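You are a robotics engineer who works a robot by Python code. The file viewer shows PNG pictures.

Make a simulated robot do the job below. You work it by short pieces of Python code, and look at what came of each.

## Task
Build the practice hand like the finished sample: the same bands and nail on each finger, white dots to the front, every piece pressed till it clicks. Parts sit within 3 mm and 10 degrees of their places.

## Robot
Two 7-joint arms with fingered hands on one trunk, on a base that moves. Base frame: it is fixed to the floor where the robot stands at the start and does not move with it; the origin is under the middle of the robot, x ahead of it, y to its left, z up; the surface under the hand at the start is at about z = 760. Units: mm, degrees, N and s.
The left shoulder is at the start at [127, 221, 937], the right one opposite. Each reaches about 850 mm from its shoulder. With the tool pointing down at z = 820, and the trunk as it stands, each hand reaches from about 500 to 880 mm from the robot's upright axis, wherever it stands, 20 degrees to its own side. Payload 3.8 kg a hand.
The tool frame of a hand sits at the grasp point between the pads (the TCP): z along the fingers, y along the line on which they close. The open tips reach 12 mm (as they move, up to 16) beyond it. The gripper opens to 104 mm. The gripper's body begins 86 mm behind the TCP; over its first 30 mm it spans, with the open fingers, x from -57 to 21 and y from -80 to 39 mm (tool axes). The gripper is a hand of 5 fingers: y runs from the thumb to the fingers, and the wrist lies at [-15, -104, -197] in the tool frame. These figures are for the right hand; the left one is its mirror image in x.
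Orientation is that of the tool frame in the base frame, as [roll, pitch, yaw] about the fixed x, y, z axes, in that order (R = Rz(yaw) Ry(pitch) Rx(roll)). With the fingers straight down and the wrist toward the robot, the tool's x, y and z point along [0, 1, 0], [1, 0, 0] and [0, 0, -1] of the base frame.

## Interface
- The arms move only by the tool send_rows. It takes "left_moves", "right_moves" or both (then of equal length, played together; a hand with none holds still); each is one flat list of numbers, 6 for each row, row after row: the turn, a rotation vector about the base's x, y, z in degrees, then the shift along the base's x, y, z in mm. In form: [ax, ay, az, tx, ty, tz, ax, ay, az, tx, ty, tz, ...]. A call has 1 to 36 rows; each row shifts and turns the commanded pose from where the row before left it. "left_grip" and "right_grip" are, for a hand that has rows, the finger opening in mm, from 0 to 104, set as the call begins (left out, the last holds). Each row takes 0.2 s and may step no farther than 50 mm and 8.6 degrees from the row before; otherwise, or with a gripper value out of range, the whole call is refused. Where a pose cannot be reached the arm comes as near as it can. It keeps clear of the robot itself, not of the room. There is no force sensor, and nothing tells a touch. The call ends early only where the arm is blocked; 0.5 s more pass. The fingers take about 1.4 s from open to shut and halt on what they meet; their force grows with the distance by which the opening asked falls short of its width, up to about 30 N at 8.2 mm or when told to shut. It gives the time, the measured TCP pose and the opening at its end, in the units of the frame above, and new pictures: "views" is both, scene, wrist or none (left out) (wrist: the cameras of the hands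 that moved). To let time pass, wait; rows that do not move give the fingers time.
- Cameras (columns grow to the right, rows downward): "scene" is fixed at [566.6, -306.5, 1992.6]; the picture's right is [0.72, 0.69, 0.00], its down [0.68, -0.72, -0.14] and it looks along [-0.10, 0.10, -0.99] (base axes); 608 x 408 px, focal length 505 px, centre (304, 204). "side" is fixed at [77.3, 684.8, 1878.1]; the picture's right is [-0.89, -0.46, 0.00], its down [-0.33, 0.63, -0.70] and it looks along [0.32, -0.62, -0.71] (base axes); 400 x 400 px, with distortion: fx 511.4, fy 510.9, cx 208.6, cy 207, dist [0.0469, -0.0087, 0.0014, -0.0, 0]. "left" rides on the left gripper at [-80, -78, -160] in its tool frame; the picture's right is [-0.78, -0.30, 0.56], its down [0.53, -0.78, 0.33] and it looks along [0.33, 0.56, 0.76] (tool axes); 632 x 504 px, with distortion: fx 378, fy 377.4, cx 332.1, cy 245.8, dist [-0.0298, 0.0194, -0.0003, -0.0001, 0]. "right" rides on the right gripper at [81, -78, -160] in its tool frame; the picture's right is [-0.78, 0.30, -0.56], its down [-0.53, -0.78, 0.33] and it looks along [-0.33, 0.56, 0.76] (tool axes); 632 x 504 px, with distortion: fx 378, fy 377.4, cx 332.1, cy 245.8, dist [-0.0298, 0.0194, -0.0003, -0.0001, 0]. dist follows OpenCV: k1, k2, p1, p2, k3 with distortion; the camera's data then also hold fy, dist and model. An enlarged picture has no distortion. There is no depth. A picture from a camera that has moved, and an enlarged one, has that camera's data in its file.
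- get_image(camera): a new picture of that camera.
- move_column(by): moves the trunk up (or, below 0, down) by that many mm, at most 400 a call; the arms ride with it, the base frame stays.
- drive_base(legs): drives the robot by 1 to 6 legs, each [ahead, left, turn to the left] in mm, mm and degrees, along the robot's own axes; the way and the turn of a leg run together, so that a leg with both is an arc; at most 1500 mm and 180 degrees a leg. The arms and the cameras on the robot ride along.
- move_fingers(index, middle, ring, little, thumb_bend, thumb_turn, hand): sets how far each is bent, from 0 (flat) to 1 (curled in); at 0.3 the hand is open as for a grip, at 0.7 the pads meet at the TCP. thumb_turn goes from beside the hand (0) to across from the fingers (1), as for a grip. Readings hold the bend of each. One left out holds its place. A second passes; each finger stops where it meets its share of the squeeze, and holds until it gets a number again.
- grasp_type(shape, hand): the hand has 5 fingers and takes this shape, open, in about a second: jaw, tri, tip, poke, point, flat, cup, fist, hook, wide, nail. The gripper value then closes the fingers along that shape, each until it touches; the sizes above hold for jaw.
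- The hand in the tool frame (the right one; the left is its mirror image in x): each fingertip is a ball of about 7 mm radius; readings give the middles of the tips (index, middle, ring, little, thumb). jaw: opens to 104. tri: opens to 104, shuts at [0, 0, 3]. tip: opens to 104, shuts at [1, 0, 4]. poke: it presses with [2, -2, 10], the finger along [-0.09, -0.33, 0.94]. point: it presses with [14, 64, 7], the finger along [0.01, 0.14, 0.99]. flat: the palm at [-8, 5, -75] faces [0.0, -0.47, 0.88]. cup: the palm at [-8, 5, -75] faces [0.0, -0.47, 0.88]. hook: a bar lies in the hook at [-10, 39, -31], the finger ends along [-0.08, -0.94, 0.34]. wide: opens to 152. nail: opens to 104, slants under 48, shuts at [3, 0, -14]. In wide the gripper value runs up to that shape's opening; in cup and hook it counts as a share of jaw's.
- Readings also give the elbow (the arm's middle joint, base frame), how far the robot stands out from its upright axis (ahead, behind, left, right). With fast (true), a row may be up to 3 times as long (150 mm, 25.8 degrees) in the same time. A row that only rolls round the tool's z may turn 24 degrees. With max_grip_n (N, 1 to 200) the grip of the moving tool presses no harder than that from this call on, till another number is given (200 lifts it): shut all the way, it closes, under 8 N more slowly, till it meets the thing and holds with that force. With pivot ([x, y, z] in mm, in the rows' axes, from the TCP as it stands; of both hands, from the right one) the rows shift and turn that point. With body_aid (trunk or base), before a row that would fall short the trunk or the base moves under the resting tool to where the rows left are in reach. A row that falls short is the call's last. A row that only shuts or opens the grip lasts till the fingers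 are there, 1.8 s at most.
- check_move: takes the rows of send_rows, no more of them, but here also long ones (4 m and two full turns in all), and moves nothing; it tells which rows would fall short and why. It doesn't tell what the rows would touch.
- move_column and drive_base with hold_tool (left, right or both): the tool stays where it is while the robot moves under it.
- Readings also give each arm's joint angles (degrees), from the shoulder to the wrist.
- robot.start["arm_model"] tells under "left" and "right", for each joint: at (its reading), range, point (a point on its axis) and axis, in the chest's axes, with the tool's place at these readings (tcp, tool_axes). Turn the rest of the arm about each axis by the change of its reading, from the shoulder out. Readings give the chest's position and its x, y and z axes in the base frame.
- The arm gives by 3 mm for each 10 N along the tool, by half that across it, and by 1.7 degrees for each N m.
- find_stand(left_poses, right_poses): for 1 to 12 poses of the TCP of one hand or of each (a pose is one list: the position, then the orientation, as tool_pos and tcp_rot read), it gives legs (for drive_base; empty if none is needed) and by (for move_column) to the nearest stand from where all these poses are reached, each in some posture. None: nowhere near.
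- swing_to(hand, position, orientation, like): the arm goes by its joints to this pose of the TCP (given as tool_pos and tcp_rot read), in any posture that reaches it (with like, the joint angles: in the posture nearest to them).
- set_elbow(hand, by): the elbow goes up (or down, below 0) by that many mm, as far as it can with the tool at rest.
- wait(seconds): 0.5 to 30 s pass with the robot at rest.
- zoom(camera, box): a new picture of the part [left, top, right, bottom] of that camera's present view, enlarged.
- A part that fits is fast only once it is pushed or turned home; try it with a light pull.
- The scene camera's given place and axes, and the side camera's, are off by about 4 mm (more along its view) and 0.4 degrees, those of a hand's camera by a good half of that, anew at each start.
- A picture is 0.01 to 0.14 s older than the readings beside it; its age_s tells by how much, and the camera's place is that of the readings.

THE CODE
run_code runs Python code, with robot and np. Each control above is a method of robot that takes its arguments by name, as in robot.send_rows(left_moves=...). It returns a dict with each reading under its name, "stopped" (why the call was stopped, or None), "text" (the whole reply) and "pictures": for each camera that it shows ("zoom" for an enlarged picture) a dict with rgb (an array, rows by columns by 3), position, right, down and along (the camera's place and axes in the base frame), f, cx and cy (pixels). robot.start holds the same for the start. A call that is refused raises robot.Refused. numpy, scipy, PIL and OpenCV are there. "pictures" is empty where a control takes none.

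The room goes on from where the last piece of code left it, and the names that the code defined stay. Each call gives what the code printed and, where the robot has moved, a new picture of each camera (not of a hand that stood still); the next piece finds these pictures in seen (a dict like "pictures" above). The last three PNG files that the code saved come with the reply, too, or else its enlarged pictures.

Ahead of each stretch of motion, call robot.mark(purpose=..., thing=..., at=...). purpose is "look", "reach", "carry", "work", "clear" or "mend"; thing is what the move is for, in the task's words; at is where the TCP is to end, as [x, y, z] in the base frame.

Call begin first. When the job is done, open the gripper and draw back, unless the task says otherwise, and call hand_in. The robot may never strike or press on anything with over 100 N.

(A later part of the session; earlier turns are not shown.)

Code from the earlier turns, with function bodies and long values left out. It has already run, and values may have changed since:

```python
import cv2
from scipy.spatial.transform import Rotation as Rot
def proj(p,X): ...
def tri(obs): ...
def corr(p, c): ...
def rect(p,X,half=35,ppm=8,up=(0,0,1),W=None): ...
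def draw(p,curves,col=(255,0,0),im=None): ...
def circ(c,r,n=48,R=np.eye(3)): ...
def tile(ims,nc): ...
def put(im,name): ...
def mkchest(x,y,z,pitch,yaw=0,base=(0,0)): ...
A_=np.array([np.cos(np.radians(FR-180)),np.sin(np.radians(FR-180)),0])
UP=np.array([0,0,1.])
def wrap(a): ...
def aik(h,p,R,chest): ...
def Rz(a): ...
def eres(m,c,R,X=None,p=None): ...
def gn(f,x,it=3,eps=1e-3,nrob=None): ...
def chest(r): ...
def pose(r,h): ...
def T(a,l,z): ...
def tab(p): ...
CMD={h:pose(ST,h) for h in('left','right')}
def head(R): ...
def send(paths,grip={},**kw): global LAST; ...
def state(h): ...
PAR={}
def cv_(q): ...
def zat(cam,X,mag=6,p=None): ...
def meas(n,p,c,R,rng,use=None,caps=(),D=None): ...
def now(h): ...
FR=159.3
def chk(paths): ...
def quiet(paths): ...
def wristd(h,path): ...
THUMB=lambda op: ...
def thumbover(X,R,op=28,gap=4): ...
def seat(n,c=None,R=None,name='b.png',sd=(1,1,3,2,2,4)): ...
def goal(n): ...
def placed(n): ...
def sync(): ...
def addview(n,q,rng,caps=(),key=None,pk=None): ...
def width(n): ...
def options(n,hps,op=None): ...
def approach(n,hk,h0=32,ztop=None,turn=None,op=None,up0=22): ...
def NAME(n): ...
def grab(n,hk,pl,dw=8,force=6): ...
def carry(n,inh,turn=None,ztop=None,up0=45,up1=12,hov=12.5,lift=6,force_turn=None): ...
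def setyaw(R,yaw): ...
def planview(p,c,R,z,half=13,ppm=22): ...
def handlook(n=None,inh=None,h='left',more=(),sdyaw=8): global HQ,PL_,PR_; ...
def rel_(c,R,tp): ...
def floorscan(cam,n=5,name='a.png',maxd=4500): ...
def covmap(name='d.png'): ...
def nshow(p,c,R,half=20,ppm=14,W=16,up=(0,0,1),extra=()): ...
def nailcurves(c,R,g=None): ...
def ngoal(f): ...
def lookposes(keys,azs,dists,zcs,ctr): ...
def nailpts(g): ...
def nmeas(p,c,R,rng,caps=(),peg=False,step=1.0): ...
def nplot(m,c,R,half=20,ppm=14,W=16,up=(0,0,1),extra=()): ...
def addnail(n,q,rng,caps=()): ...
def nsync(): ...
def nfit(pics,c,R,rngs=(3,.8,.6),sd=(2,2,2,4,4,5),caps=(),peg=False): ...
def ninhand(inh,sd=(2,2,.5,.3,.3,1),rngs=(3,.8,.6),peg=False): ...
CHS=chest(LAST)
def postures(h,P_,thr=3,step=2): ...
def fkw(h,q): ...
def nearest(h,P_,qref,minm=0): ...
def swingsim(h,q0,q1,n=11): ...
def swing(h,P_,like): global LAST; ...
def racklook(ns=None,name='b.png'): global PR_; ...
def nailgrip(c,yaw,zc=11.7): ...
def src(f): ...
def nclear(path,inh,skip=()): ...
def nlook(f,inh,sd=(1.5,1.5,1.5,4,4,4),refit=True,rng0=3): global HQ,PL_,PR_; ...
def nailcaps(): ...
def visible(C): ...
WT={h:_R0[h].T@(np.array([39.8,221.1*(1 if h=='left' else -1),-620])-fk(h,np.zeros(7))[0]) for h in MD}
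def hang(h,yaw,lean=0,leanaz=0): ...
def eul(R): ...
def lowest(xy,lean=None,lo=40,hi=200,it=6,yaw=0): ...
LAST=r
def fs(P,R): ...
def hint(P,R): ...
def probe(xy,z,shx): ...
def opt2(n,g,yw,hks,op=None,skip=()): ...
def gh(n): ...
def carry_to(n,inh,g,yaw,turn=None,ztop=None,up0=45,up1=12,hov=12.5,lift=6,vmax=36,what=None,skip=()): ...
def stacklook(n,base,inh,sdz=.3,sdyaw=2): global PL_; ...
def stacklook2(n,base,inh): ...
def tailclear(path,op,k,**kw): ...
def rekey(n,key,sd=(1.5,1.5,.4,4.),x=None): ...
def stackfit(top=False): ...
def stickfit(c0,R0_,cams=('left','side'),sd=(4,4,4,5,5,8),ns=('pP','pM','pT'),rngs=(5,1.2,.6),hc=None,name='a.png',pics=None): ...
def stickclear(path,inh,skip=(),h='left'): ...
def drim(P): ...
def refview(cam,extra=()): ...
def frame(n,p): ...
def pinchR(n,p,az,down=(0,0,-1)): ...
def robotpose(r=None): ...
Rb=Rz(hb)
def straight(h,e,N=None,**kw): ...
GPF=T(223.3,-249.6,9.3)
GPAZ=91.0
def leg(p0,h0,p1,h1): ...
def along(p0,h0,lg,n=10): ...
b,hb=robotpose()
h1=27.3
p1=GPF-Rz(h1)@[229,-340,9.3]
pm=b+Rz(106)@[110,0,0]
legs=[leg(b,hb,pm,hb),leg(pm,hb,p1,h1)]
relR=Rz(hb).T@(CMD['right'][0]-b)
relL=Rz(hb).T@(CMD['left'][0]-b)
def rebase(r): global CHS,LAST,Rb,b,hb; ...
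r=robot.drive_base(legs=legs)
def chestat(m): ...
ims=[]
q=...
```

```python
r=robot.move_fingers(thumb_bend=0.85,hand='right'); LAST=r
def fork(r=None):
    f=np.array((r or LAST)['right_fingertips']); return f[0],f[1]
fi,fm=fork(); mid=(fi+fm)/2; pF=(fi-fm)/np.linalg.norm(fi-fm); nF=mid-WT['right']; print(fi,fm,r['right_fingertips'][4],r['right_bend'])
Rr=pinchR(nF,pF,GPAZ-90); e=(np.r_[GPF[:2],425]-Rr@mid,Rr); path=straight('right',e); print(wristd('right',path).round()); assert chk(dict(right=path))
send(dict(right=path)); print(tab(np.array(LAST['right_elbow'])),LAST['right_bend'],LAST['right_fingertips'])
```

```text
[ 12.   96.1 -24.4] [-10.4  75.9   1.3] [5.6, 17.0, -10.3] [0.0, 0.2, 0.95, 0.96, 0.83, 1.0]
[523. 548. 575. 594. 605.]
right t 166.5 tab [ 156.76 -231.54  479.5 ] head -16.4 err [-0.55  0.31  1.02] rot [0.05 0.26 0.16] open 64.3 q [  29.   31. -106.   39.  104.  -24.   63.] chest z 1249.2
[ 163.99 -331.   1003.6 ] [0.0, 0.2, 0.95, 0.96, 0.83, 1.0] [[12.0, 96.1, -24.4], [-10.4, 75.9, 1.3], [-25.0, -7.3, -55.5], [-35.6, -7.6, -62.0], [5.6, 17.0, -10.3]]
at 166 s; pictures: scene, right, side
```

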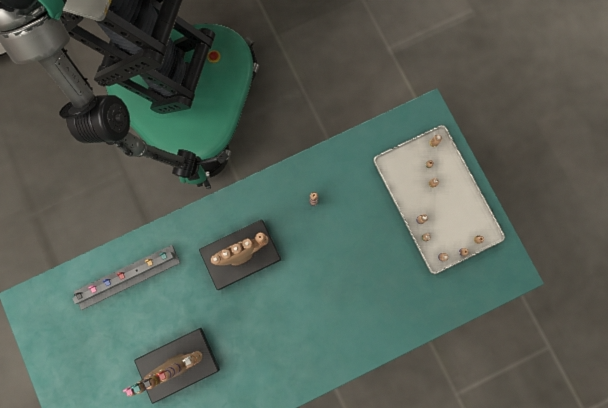

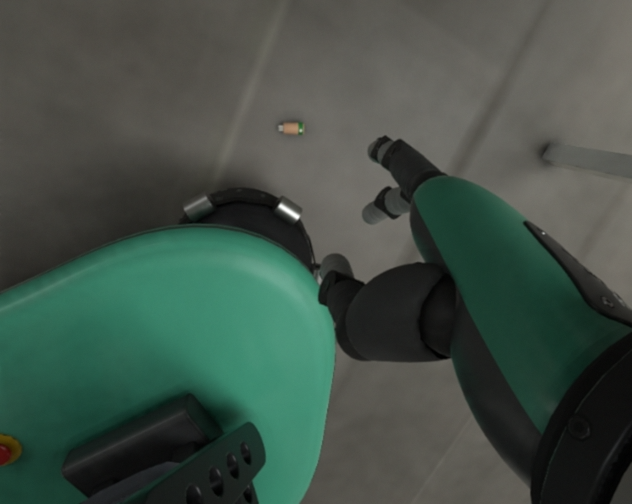

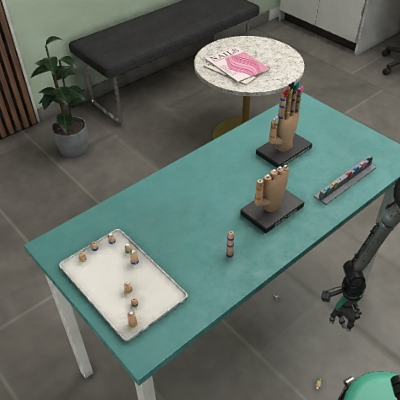

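```python
r=robot.move_column(by=-320); rebase(r); SH=CHS[0]+CHS[1]@[39.6,-221.1,0]; print('shoulder',tab(SH),'elbow',tab(np.array(r['right_elbow'])),'fork mid',tab(CMD['right'][0]+CMD['right'][1]@mid),'needed reach',np.linalg.norm(SH-GPF))
```

```text
robot [-183.7 -196.8    0. ] rel heading 48.0 chest [-135.2, -64.5, 890.3] [0.7636, 0.3904, -0.5143] [0.0, 456.0] stopped None
left t 171.0 tab [-90.7  361.69 642.6 ] head 14.9 err [0. 0. 0.] rot [0. 0. 0.] open 28.0 q [   2.   57.   36.  135. -103.   76.  171.] chest z 890.3
right t 171.0 tab [ 157.68 -232.26  159.2 ] head -16.6 err [0. 0. 0.] rot [0. 0. 0.] open 64.3 q [ 16.  50. -54.  79.  44. -34.  90.] chest z 890.3
shoulder [  82.88 -231.56  869.93] elbow [ 215.31 -396.38  666.7 ] fork mid [ 223.69 -250.06  105.76] needed reach 872.1995401372333
at 171 s; pictures: scene, right, left, side
```

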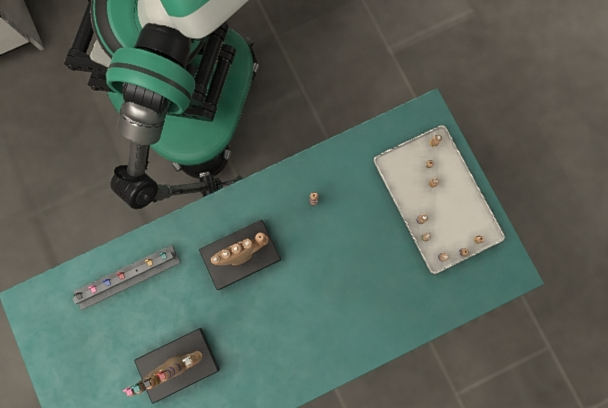

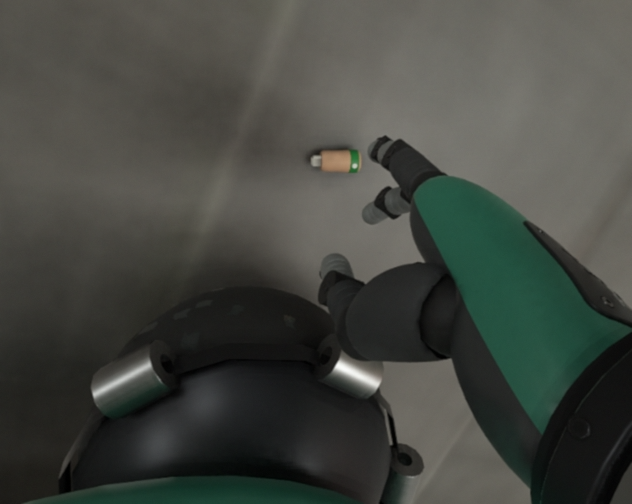

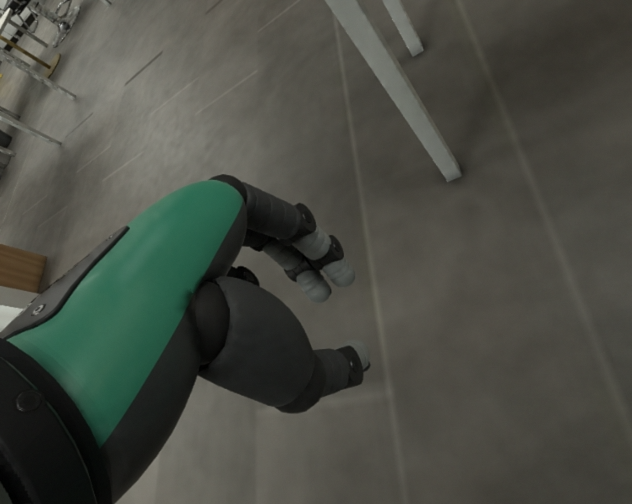

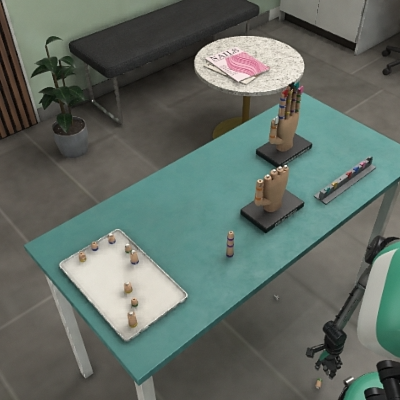

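```python
def tipcirc(pc,P,r=7):
    d=P-pc['position']; d/=np.linalg.norm(d); u=np.cross(d,[0.3,0.2,1]); u/=np.linalg.norm(u); return circ(P,r,R=np.c_[u,np.cross(d,u),d])
def lyingR(az,roll,pitch=0):
    z=Rz(az)@np.array([np.cos(np.radians(pitch)),0,np.sin(np.radians(pitch))]); x=UP-z*(UP@z); x/=np.linalg.norm(x); return np.c_[x,np.cross(z,x),z]@Rz(roll)
def dots(v,m,c,R,im=None):
    im=v['rgb'].copy() if im is None else im
    for X,ok,W in zip(m['X']@R.T+c,m['ok'],m['W']):
        if ok: cv2.circle(im,tuple(np.round(proj(v,X)*16).astype(int)),20,(255,0,0) if W>0 else (0,0,255),-1,cv2.LINE_AA,4)
    return im
def floorlook(c0,R0_,sd=(.3,5,5,4,.3,8),caps=()):
    p,R=now('right'); tips=[p+R@f for f in fork()]; out=[];ims=[]
    for cam,mag in(('right',4),('side',8)):
        q=zat(cam,c0+R0_@UP*18,mag=mag); pc=corr(q,PAR[cam]); Rl=lyingR(np.degrees(np.arctan2(R0_[1,2],R0_[0,2])),0,-0.9)
        roll=np.degrees(np.arctan2((Rl.T@R0_)[1,0],(Rl.T@R0_)[0,0])); x=np.zeros(4); az=np.degrees(np.arctan2(R0_[1,2],R0_[0,2]))
        def P(x): return np.r_[c0[:2]+x[:2],9.75],lyingR(az+x[2],roll+x[3],-1.8)
        for rng in(7,1.5,.7,.5):
            m=meas('gP',pc,*P(x),rng,caps=[(t_,7.5) for t_ in tips]+list(caps))
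            x,r_,s=gn(lambda x:np.r_[eres(m,*P(x))*(.25 if rng>2 else .6),x/np.array([6,6,6,15])],x,2,nrob=4)
        c,Rp=P(x); out.append((c,Rp)); v=rect(pc,c+Rp@UP*18,40,8,up=(0,0,1) if cam=='side' else Rp[:,2]); ims.append(draw(v,[tipcirc(pc,t_) for t_ in tips],(255,255,0),dots(v,m,c,Rp)))
        print(cam,'mid',tab(c+Rp@UP*16),'az %.1f roll %.1f'%(az+x[2],roll+x[3]),'n',(m['W']>0).sum())
    put(tile(ims,2),'a.png'); print('fork mid',tab((tips[0]+tips[1])/2),'tips',tab(tips[0]),tab(tips[1])); return out
R0g=lyingR(GPAZ,-20); print(R0g[:,0]@A_)
o=floorlook(GPF-R0g@UP*16,R0g)
p,R=now('right'); q=zat('side',p+R@mid-UP*20,mag=5); ps=cv_(q); v=rect(ps,p+R@mid-UP*30,90,4.5); put(draw(v,[tipcirc(ps,p+R@f) for f in np.array(LAST['right_fingertips'])],(255,255,0)),'b.png')
```

```text
-0.317782055284625
right mid [ 221.74 -249.89    9.25] az 92.5 roll -13.6 n 88
side mid [ 223.3  -251.15    9.25] az 92.4 roll -13.4 n 88
fork mid [ 223.14 -248.66  107.45] tips [ 241.5  -241.29  108.52] [ 204.79 -256.04  106.38]
at 171 s; pictures: a.png, b.png
```

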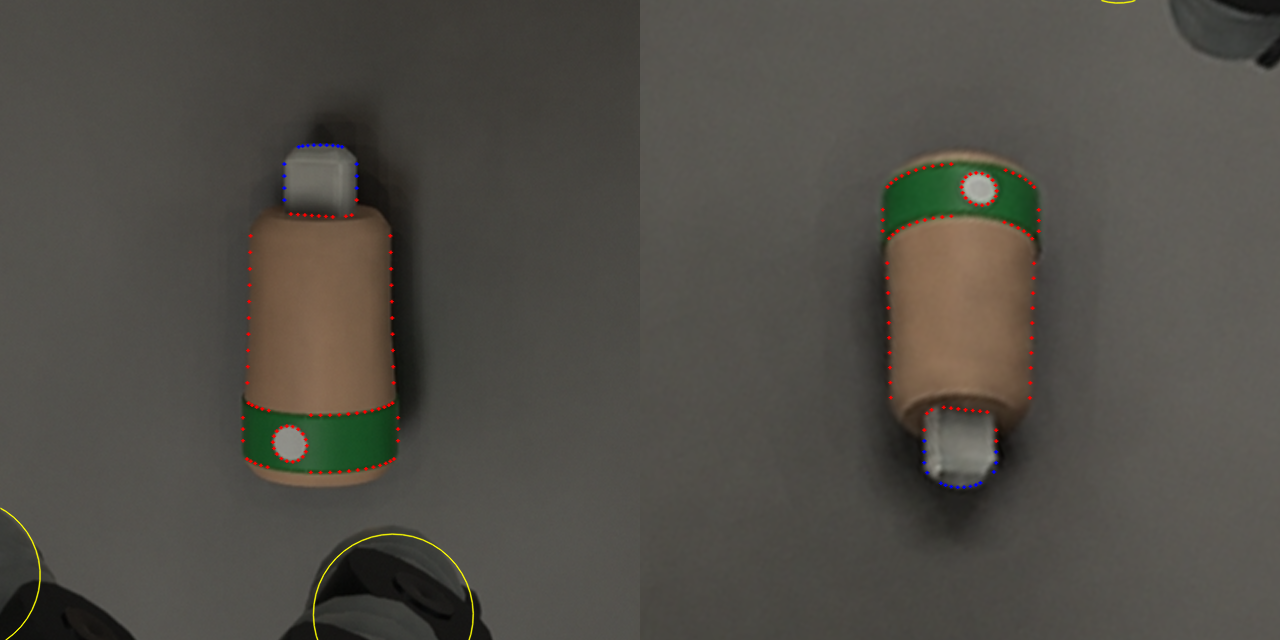

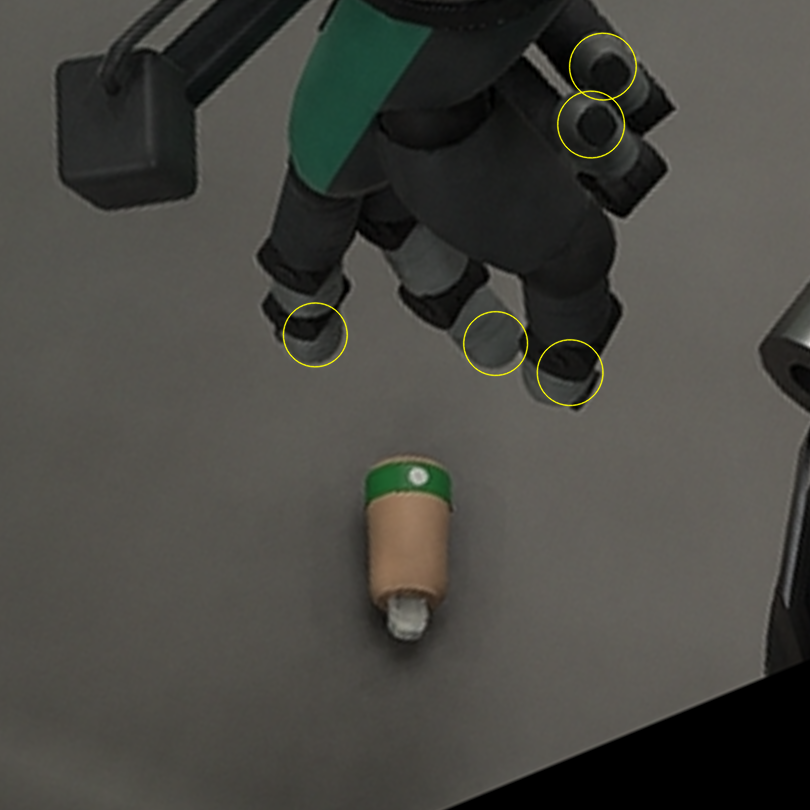

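```python
def forkpics(name='a.png'):
    p,R=now('right'); X=p+R@np.array([0,72,-18.]); out=[]
    for cam,mag in(('right',4.5),('side',9)):
        q=zat(cam,X,mag=mag); pc=corr(q,PAR[cam]); v=rect(pc,X,42,9,up=(0,0,1) if cam=='side' else R@[0,-.7,-.7]); out.append(v)
    ims=[]
    for v in out:
        im=draw(v,[tipcirc(v,p+R@f) for f in fork()],(255,255,0)); im=np.clip(im.astype(float)*1.7,0,255).astype(np.uint8)
        for k in range(0,756,50): cv2.line(im,(k,0),(k,8),(255,0,0)); cv2.line(im,(0,k),(8,k),(255,0,0))
        ims.append(im)
    put(tile(ims,2),name); return out,(p,R)
V02=forkpics('a.png')
r=robot.move_fingers(middle=0.32,hand='right'); LAST=r; print(r['right_bend'],r['right_fingertips'])
V32=forkpics('b.png')
```

```text
[0.0, 0.32, 0.95, 0.96, 0.85, 1.0] [[12.0, 96.1, -24.4], [-11.5, 56.0, 4.0], [-25.0, -7.3, -55.5], [-35.6, -7.6, -62.0], [5.6, 17.0, -10.3]]
at 173 s; pictures: scene, side, a.png, b.png
```

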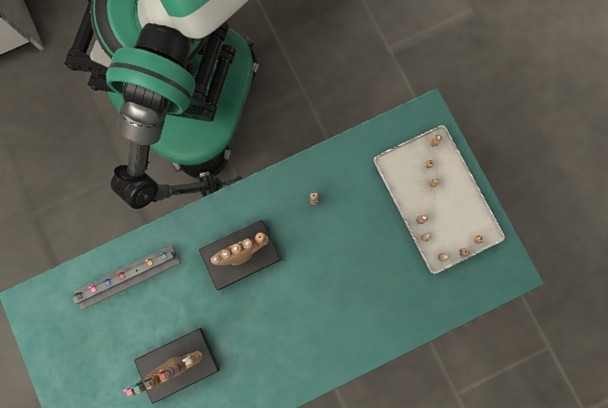

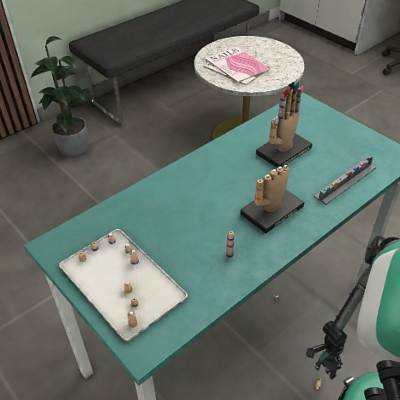

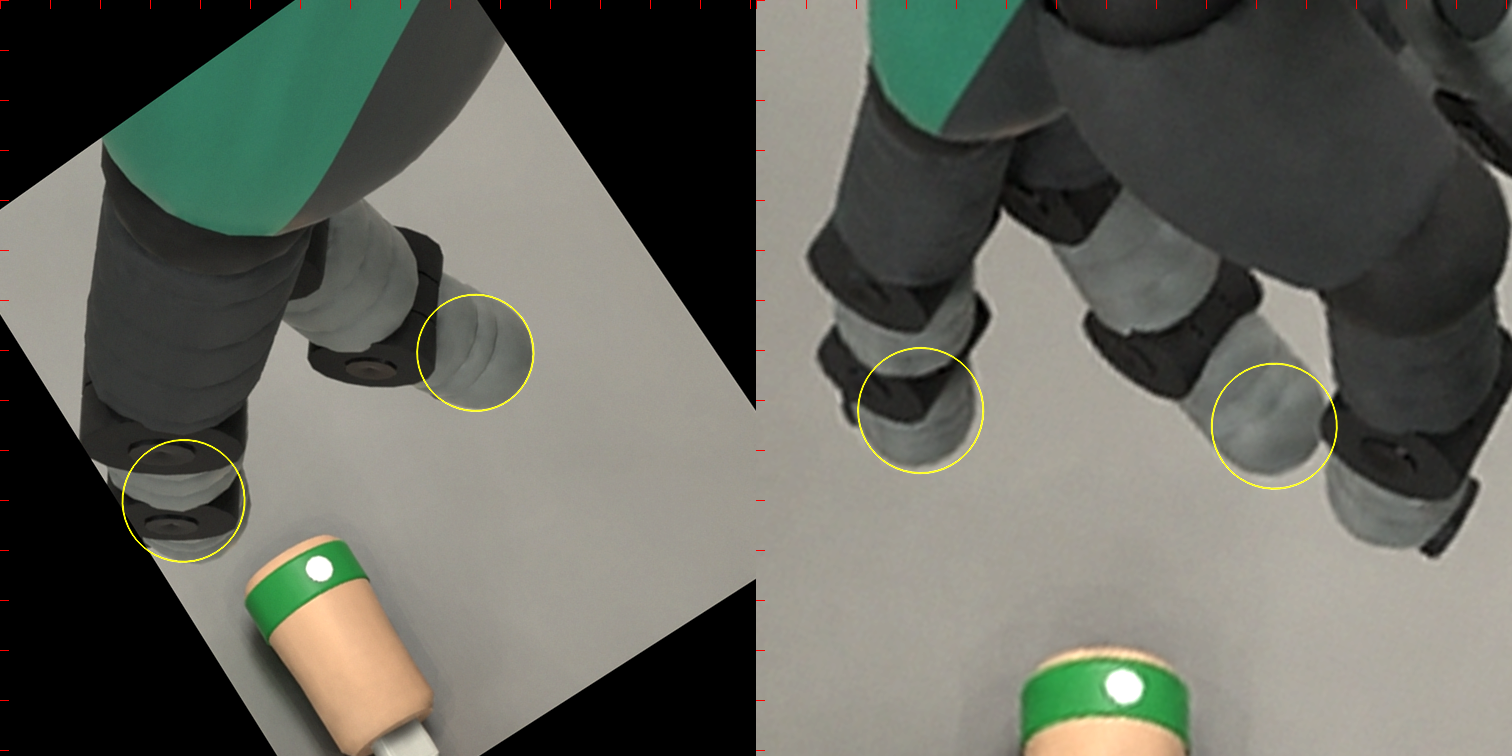

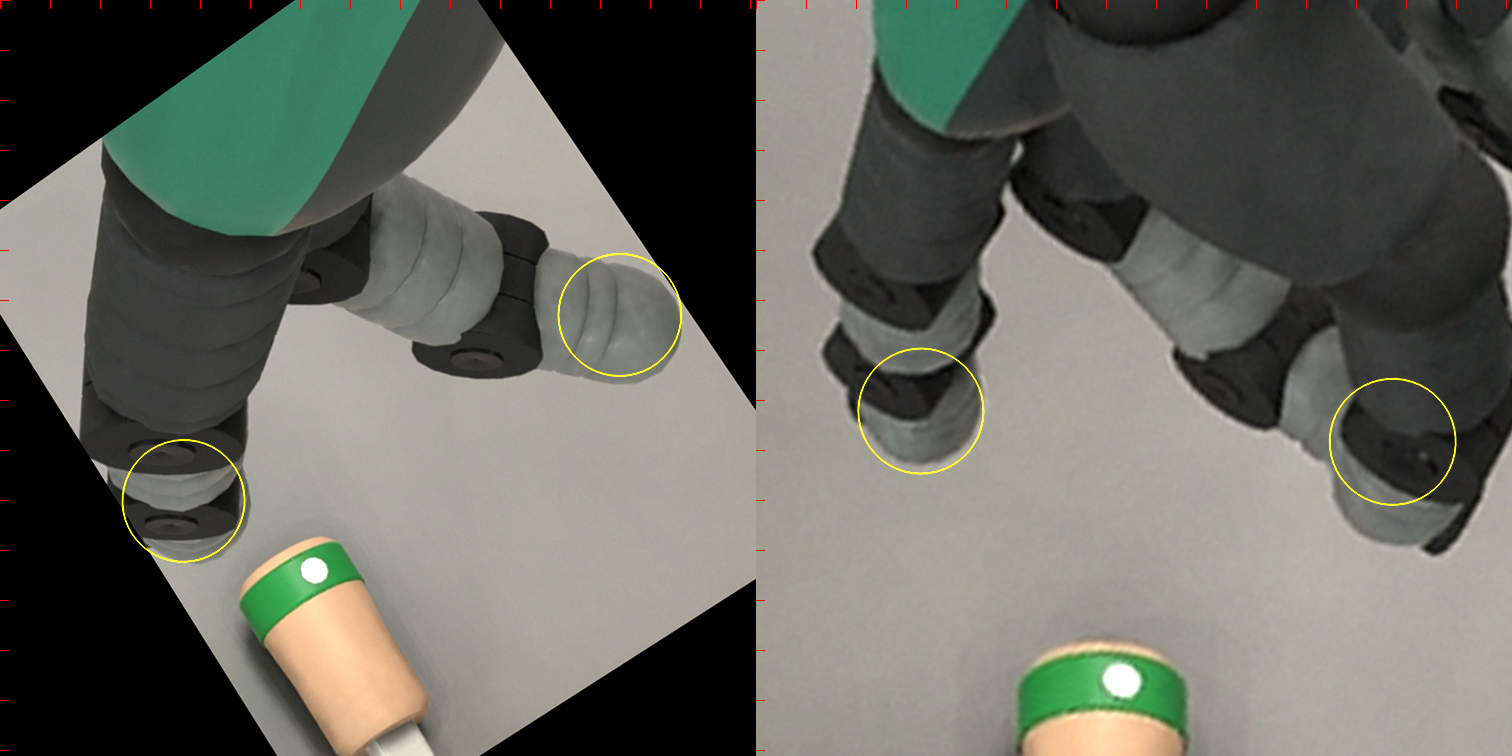

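```python
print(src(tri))
def tri2(V,a,b_):
    (vr,vs),(p,R)=V; A=[];B=[]
    for v,uv in((vr,a),(vs,(b_[0]-756+3,b_[1]+6))):
        d=(uv[0]-v['cx'])/v['f']*v['right']+(uv[1]-v['cy'])/v['f']*v['down']+v['along']; d/=np.linalg.norm(d); M=np.eye(3)-np.outer(d,d); A.append(M); B.append(M@v['position'])
    X=np.linalg.solve(sum(A),sum(B)); return R.T@(X-p),[round(np.linalg.norm(M@X-q),1) for M,q in zip(A,B)]
for nm,V,a,b_ in(('mDIP.2',V02,(371,370),(1131,357)),('iPIP',V02,(162,453),(868,292)),('iDIP',V02,(172,523),(868,385)),('mDIP.32',V32,(477,358),(1220,390)),('mPIP.32',V32,(300,278),(1074,217))): print(nm,tri2(V,a,b_))
def onx(V,k,uv,x):
    v=V[0][k]; p,R=V[1]; uv=(uv[0]-756+3,uv[1]+6) if k else uv; d=R.T@((uv[0]-v['cx'])/v['f']*v['right']+(uv[1]-v['cy'])/v['f']*v['down']+v['along']); o=R.T@(v['position']-p); return o+d*(x-o[0])/d[0]
print(onx(V02,1,(1048,210),-1.5),onx(V32,1,(1074,217),-1.5),onx(V02,1,(1131,357),-2.5),onx(V32,1,(1220,390),-3))
```

```text
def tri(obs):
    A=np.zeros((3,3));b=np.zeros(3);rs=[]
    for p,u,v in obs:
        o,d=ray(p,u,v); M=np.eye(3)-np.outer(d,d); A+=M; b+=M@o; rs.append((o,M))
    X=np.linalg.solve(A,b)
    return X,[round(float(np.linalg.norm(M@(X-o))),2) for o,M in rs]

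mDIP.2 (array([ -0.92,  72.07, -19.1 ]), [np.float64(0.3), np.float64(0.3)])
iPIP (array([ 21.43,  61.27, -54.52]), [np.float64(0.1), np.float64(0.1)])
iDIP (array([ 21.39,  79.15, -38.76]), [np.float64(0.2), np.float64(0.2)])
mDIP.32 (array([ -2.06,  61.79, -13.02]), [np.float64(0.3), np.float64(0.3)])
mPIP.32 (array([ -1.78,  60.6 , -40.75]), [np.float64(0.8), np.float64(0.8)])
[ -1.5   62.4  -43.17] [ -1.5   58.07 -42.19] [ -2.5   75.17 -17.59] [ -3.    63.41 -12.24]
at 173 s; pictures: none, as the robot has not moved
```

```python
from scipy.optimize import least_squares, minimize
def fchain(x,b_,idx):
    my,mz,l1,l2,l3,t0,k1,k2,k3,dl1,dl2,dl3=x
    L=np.array([l1-dl1*idx,l2-dl2*idx,l3-dl3*idx]); th=np.radians(t0-np.array([k1,k2,k3])*b_)
    P=[np.array([my,mz])]
    for l,t in zip(L,th): P.append(P[-1]+l*np.array([np.sin(t),np.cos(t)]))
    return np.array(P)
obs=[(0,1,3,(96.1,-24.4),.3),(0,1,2,(79.2,-38.8),1.5),(0,1,1,(61.3,-54.5),1.5),(.3,1,3,(58,3.5),1),(.05,1,3,(92.3,-21.2),3),(.13,1,3,(82.8,-12.1),4),
     (.2,0,3,(75.9,1.3),.3),(.3,0,3,(58.9,3.9),.5),(.2,0,2,(73,-18.6),1.5),(.2,0,1,(62.4,-43.2),2),(.31,0,2,(62.5,-12.8),2),(.31,0,1,(59,-41.5),2),(0,0,3,(105,-17),3)]
def fr_(x): return np.r_[np.concatenate([(fchain(x,b_,i)[j]-np.array(t))/s for b_,i,j,t,s in obs]),(x[9:]-[4,2,1])/3,(x[2]-45)/8]
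FX=least_squares(fr_,[27,-80,45,26,20,49,35,125,210,4,2,1]).x; print(FX,np.abs(fr_(FX)).max())
def fingerP(b_,idx):
    P=fchain(FX,b_,idx); xt=np.interp(b_,[0,.3],[12,5.7]) if idx else np.interp(b_,[0,.3],[-9,-11.3]); x0=11 if idx else -9
    return np.c_[x0+(xt-x0)*np.array([0,.5,.78,1]),P]
def fspheres(b_,idx):
    P=fingerP(b_,idx); o=[]
    for (a,c_,r0,r1) in((0,1,9.3,8.6),(1,2,8.3,7.8),(2,3,7.4,7.0)):
        for t in np.linspace(0,1,14): o.append([*(P[a]+(P[c_]-P[a])*t),r0+(r1-r0)*t])
    return np.array(o)
def forkeval(bm,tx,ty,yaw,rp=9.2,zc=9.25,fl=1.0,bi0=0,show=False):
    n=Rot.from_euler('xy',[-tx,ty],degrees=True).apply([0,0,1]); R=pinchR(n,[np.sin(np.radians(yaw)),np.cos(np.radians(yaw))*n[2],-np.cos(np.radians(yaw))*n[1]],0)
    W=lambda S:np.c_[S[:,:3]@R.T,S[:,3]]
    M=W(fspheres(bm,0)); Is=[W(fspheres(x,1)) for x in np.arange(bi0,.3,.005)]
    z0=min((M[:,2]-M[:,3]).min(),min((I[:,2]-I[:,3]).min() for I in Is[:30]))-fl; zp=z0+zc
    k=np.abs(M[:,2]-zp)<M[:,3]+rp; 
    if not k.any(): return None
    xs=M[k,0]+np.sqrt((M[k,3]+rp)**2-(M[k,2]-zp)**2); j=xs.argmax(); xp=xs[j]; cm=M[k][j]
    def gap(I): d=np.hypot(I[:,0]-xp,I[:,2]-zp)-I[:,3]-rp; return d.min(),I[d.argmin()]
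    g0=gap(Is[0])[0]
    for i,I in enumerate(Is):
        g_,ci=gap(I)
        if g_<0: break
    am=np.degrees(np.arctan2(cm[2]-zp,xp-cm[0])); ai=np.degrees(np.arctan2(ci[2]-zp,ci[0]-xp)); Pm=R.T@np.array([xp,(cm[1]+ci[1])/2,zp]); wr=R@WT['right']
    return dict(open=g0,bi=bi0+i*.005,am=am,ai=ai,dy=ci[1]-cm[1],link=np.flatnonzero(k)[j]/14,P=Pm,R=R,h=wr[2]-zp,off=wr[:2]-[xp,ci[1]],n=n)
res_=[]
for bm in(.2,.24,.28,.32,.36):
    best=[]
    for tx in range(24,56,3):
        for ty in range(-24,25,4):
            for yw in range(0,70,3):
                e=forkeval(bm,tx,ty,yw)
                if e and e['open']>3.5 and abs(e['dy'])<2.5 and e['h']>246: best.append((e['am']+e['ai'],tx,ty,yw,e))
    best.sort(key=lambda t:t[0])
    for t in best[:3]: print(bm,t[1:4],{k:np.round(v,2).tolist() for k,v in t[4].items() if k not in('R','n')})
```

```text
[ 25.79 -76.82  48.02  26.85  20.48  53.38  36.54 143.45 209.     5.4    1.88   0.06] 4.146607121031774
0.2 (42, 12, 39) {'open': 3.58, 'bi': 0.03, 'am': 29.4, 'ai': -3.09, 'dy': 2.28, 'link': 2.43, 'P': [0.66, 85.49, -12.16], 'h': 263.99, 'off': [4.79, 27.76]}
0.2 (42, 12, 42) {'open': 3.54, 'bi': 0.03, 'am': 29.4, 'ai': -3.07, 'dy': 0.71, 'link': 2.43, 'P': [0.61, 85.49, -12.15], 'h': 263.99, 'off': [6.33, 28.29]}
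0.2 (45, 12, 39) {'open': 3.64, 'bi': 0.03, 'am': 31.8, 'ai': -4.44, 'dy': 2.41, 'link': 2.43, 'P': [0.53, 85.63, -12.08], 'h': 264.7, 'off': [14.42, 17.59]}
0.24 (33, 16, 45) {'open': 7.77, 'bi': 0.06, 'am': 31.05, 'ai': -2.31, 'dy': -2.03, 'link': 2.43, 'P': [0.31, 81.01, -8.72], 'h': 256.46, 'off': [-2.1, 67.08]}
0.24 (33, 16, 42) {'open': 8.07, 'bi': 0.06, 'am': 31.05, 'ai': -2.3, 'dy': -0.45, 'link': 2.43, 'P': [0.33, 80.96, -8.69], 'h': 256.46, 'off': [-5.52, 66.05]}
0.24 (39, 4, 48) {'open': 7.22, 'bi': 0.06, 'am': 27.84, 'ai': 0.93, 'dy': -2.45, 'link': 2.43, 'P': [-0.25, 81.49, -8.98], 'h': 263.71, 'off': [-17.55, 20.1]}
0.28 (39, 4, 48) {'open': 10.44, 'bi': 0.09, 'am': 34.52, 'ai': -4.57, 'dy': -1.9, 'link': 2.36, 'P': [-0.93, 77.19, -7.14], 'h': 262.39, 'off': [-14.09, 16.89]}
0.28 (36, 8, 45) {'open': 11.16, 'bi': 0.09, 'am': 35.36, 'ai': -4.36, 'dy': -1.06, 'link': 2.36, 'P': [-0.73, 77.0, -6.84], 'h': 260.73, 'off': [-13.08, 35.14]}
0.28 (39, -4, 51) {'open': 9.36, 'bi': 0.08, 'am': 32.77, 'ai': -1.77, 'dy': -2.48, 'link': 2.29, 'P': [-1.33, 77.67, -8.14], 'h': 260.41, 'off': [-35.62, 1.07]}
0.32 (27, 8, 45) {'open': 14.61, 'bi': 0.12, 'am': 35.91, 'ai': -2.97, 'dy': -1.9, 'link': 2.29, 'P': [-1.05, 72.62, -5.28], 'h': 251.42, 'off': [-36.96, 62.52]}
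0.32 (27, 8, 42) {'open': 15.08, 'bi': 0.12, 'am': 35.91, 'ai': -2.96, 'dy': -0.36, 'link': 2.29, 'P': [-1.02, 72.56, -5.25], 'h': 251.42, 'off': [-40.1, 59.67]}
0.32 (30, 0, 48) {'open': 13.72, 'bi': 0.12, 'am': 33.26, 'ai': -0.11, 'dy': -2.35, 'link': 2.29, 'P': [-1.5, 73.01, -5.44], 'h': 254.77, 'off': [-48.7, 35.14]}
0.36 (24, 8, 45) {'open': 17.96, 'bi': 0.14, 'am': 42.0, 'ai': -4.59, 'dy': -1.73, 'link': 2.21, 'P': [-1.51, 68.4, -3.69], 'h': 247.04, 'off': [-42.58, 69.04]}
0.36 (24, 8, 39) {'open': 18.89, 'bi': 0.14, 'am': 42.0, 'ai': -4.59, 'dy': 1.19, 'link': 2.21, 'P': [-1.39, 68.27, -3.65], 'h': 247.04, 'off': [-49.45, 62.59]}
0.36 (24, 8, 42) {'open': 18.5, 'bi': 0.14, 'am': 42.0, 'ai': -4.58, 'dy': -0.27, 'link': 2.21, 'P': [-1.46, 68.32, -3.66], 'h': 247.04, 'off': [-46.06, 65.91]}
at 173 s; pictures: none, as the robot has not moved
```

```python
cg,Rg=o[0]; azp=92.5; GZ=21.0
Pp=np.r_[(cg+Rg@UP*GZ)[:2],9.25]; best=[]
for tx in range(28,46,2):
    for ty in range(0,25,2):
        for yw in range(36,54,2):
            e=forkeval(.22,tx,ty,yw)
            if not e or abs(e['dy'])>1.2: continue
            R=Rz(azp-90)@e['R']; p=Pp-R@e['P']; d=np.linalg.norm(p+R@WT['right']-SH)
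            if d<617.5: best.append((e['am']+e['ai']-e['off'][1]*.12,tx,ty,yw,d,e))
best.sort(key=lambda t:t[0])
for t in best[:5]: print(t[1:5],{k:np.round(v,2).tolist() for k,v in t[5].items() if k not in('R','n')})
EF=best[0][5]; RF=Rz(azp-90)@EF['R']; pF_=Pp-RF@EF['P']+RF@EF['R'].T@[-EF['open']/2+.5,0,0]
print(tab(pF_),head(RF))
path=straight('right',(pF_+UP*30,RF),vmax=25)+[(pF_+UP*z,RF) for z in(20,10,4,0,-2)]
print(quiet(dict(right=path)),wristd('right',path).round())
```

```text
(30, 16, 44, np.float64(615.8659732711089)) {'open': 6.59, 'bi': 0.05, 'am': 25.77, 'ai': 4.27, 'dy': -0.81, 'link': 2.5, 'P': [0.86, 83.02, -8.93], 'h': 254.21, 'off': [-13.8, 77.96]}
(30, 16, 42, np.float64(615.3960024117488)) {'open': 6.75, 'bi': 0.05, 'am': 25.77, 'ai': 4.27, 'dy': 0.26, 'link': 2.5, 'P': [0.87, 83.01, -8.92], 'h': 254.21, 'off': [-16.5, 76.88]}
(32, 18, 42, np.float64(617.1630312453485)) {'open': 6.11, 'bi': 0.04, 'am': 30.62, 'ai': -0.6, 'dy': -0.25, 'link': 2.43, 'P': [0.74, 83.07, -9.89], 'h': 254.53, 'off': [-4.69, 75.47]}
(32, 18, 40, np.float64(616.6717909401498)) {'open': 6.21, 'bi': 0.04, 'am': 30.62, 'ai': -0.6, 'dy': 0.8, 'link': 2.43, 'P': [0.76, 83.05, -9.89], 'h': 254.53, 'off': [-7.32, 74.7]}
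(34, 16, 44, np.float64(614.5798151295068)) {'open': 5.84, 'bi': 0.04, 'am': 30.03, 'ai': -1.04, 'dy': -1.15, 'link': 2.43, 'P': [0.6, 83.19, -10.1], 'h': 257.56, 'off': [-2.31, 64.63]}
[ 149.05 -212.44   43.53] -28.95904832605504
every row is in reach
right fingertips at the last pose, as now bent (base frame): [[139.0, -310.0, 11.0], [86.0, -294.0, 12.0], [73.0, -274.0, 97.0], [69.0, -283.0, 105.0], [84.0, -260.0, 40.0]] [526. 541. 559. 575. 586. 596. 606. 611. 615. 617.]
at 173 s; pictures: scene, side
```

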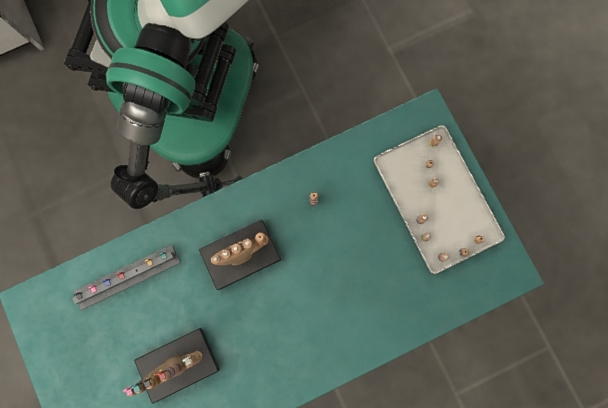

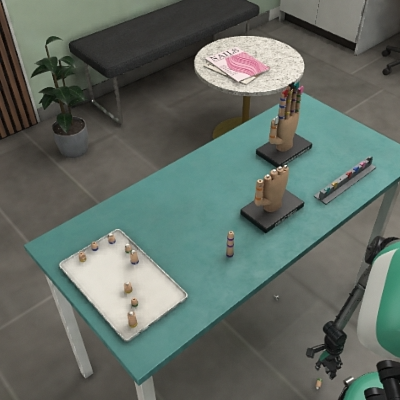

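```python
r=robot.move_fingers(middle=0.22,hand='right'); LAST=r; print(r['right_bend'],r['right_fingertips'],fingerP(.22,0)[3])
EF=forkeval(.22,33,16,43); print({k:np.round(v,2).tolist() for k,v in EF.items() if k not in('R','n')})
RF=Rz(azp-90)@EF['R']; PF=EF['P']+EF['R'].T@[EF['open']/2-.5,0,0]; pF_=Pp-RF@PF
path=straight('right',(pF_+UP*22,RF),vmax=25,v1=5); assert chk(dict(right=path)); send(dict(right=path))
def forkview(c,R,name='b.png'):
    p,Rt=now('right'); X=c+R@UP*GZ; ims=[]
    for cam,mag in(('right',5),('side',9)):
        q=zat(cam,X,mag=mag); pc=corr(q,PAR[cam]); v=rect(pc,X,36,10,up=(0,0,1) if cam=='side' else R[:,2])
        ims.append(np.clip(draw(v,[tipcirc(v,p+Rt@f) for f in fork()],(150,150,0)).astype(float)*1.6,0,255).astype(np.uint8))
    put(tile(ims,2),name); print('piece point in tool',Rt.T@(X-p),'in fork axes vs plan',EF['R']@(Rt.T@(X-p)-PF),'tips z',[round((p+Rt@f)[2],1) for f in fork()])
o=floorlook(cg,Rg); forkview(*o[0])
```

```text
[0.0, 0.23, 0.95, 0.96, 0.85, 1.0] [[12.0, 96.1, -24.4], [-10.8, 71.8, 1.2], [-25.0, -7.3, -55.5], [-35.6, -7.6, -62.0], [6.1, 18.9, -11.3]] [-10.69  72.56   2.16]
{'open': 6.1, 'bi': 0.04, 'am': 30.36, 'ai': 0.44, 'dy': -0.61, 'link': 2.43, 'P': [0.61, 83.2, -9.81], 'h': 256.84, 'off': [-6.32, 67.75]}
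right t 175.5 tab [ 149.24 -212.47   67.  ] head -28.6 err [-0.97  0.83 -1.79] rot [ 0.14 -0.09  0.01] open 64.1 q [ 26.  25. -53.  48.  24. -40. 102.] chest z 890.2
right mid [ 221.71 -250.44    9.25] az 92.6 roll -14.2 n 72
side mid [ 223.14 -251.17    9.25] az 92.1 roll -2.4 n 23
fork mid [ 217.78 -245.95   32.  ] tips [ 237.68 -240.44   33.36] [ 197.87 -251.47   30.65]
piece point in tool [ 6.69 98.29  5.72] in fork axes vs plan [  0.91  -1.88 -22.15] tips z [np.float64(33.4), np.float64(30.7)]
at 175 s; pictures: scene, right, side, a.png, b.png
```

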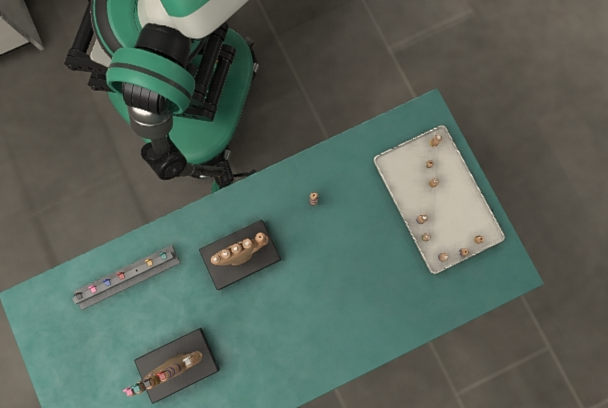

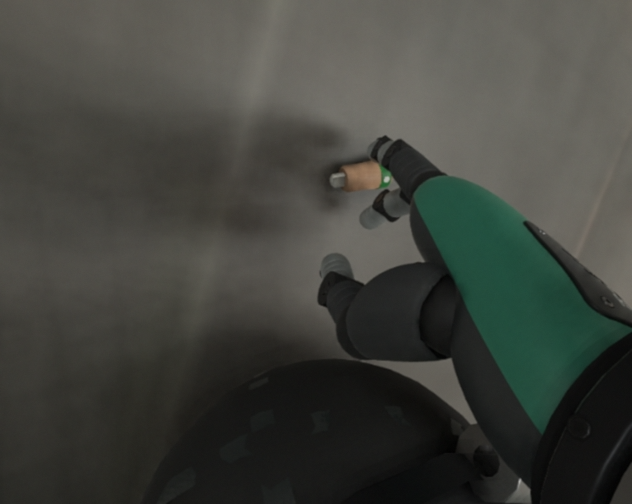

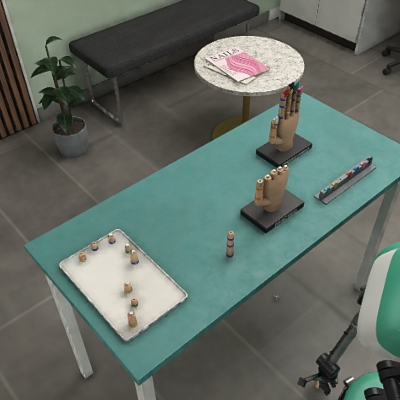

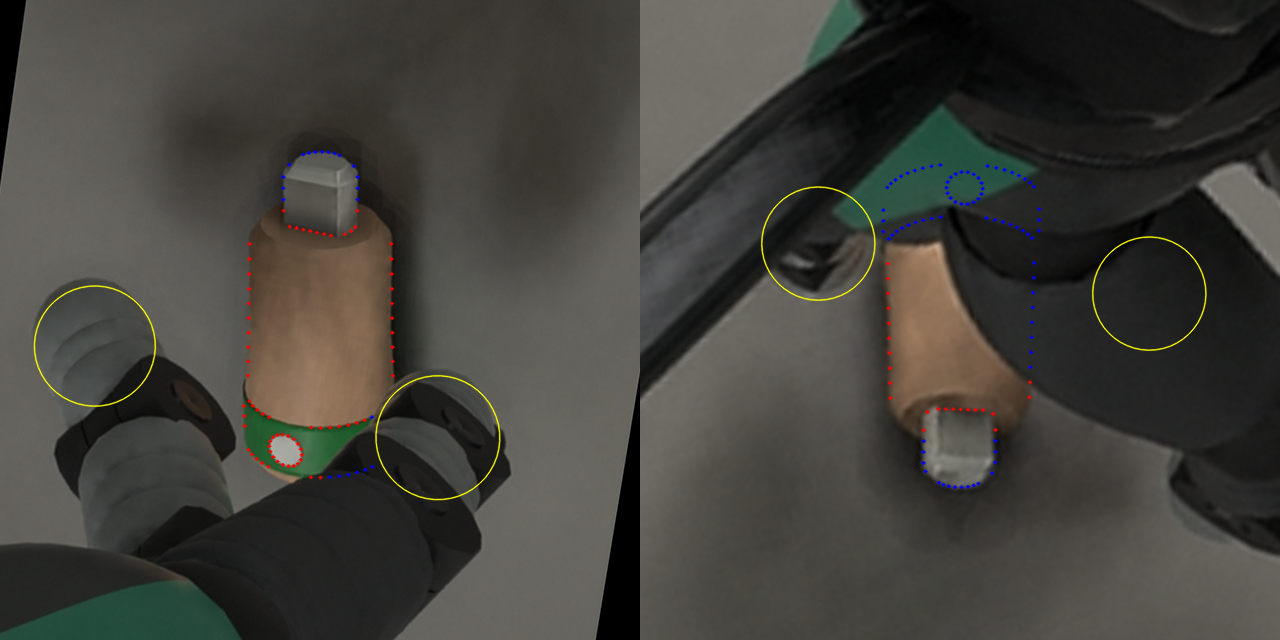

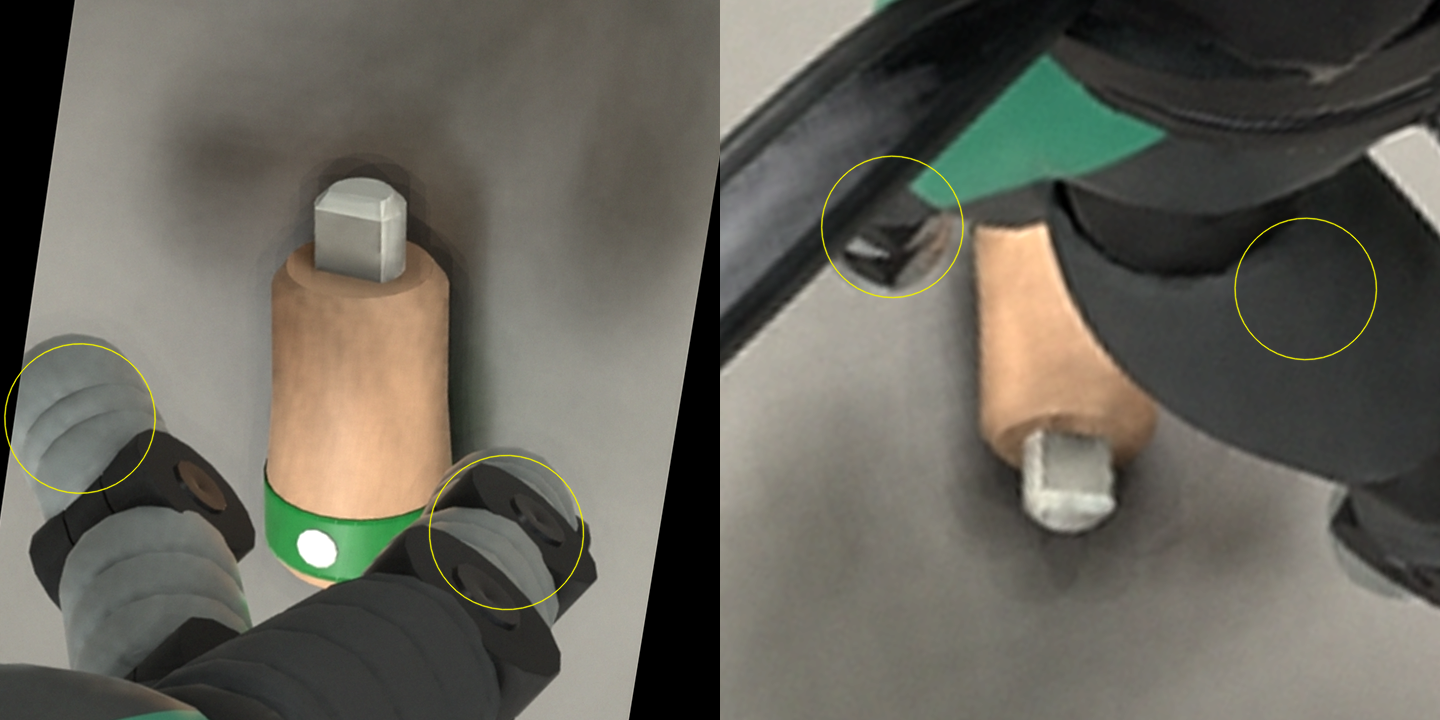

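```python
dv=Rz(azp-90)@np.array([0.9,-1.5,0]); s=CMD['right']
path=[(s[0]+dv*min(1,(i+1)/2)-UP*z,s[1]) for i,z in enumerate((5,11,16,19.5,21.5))]; assert chk(dict(right=path)); send(dict(right=path))
o=floorlook(*o[0]); forkview(*o[0]); print(LAST['right_fingertips'])
```

```text
right t 176.8 tab [ 150.79 -213.48   47.  ] head -28.7 err [-0.83  0.84 -0.29] rot [ 0.14 -0.09 -0.09] open 64.1 q [ 30.  18. -53.  32.  27. -33.  96.] chest z 890.2
right mid [ 222.81 -250.07    9.25] az 92.6 roll -10.9 n 27
side mid [ 222.94 -250.79    9.25] az 90.9 roll 0.3 n 20
fork mid [ 220.04 -246.57   11.12] tips [ 240.26 -240.84   12.73] [ 199.81 -252.29    9.5 ]
piece point in tool [  2.17  85.59 -10.07] in fork axes vs plan [-0.14 -0.53 -1.46] tips z [np.float64(12.7), np.float64(9.5)]
[[12.0, 96.1, -24.4], [-11.1, 72.6, 1.9], [-25.0, -7.3, -55.5], [-35.6, -7.6, -62.0], [6.1, 18.9, -11.3]]
at 177 s; pictures: scene, right, side, a.png, b.png
```

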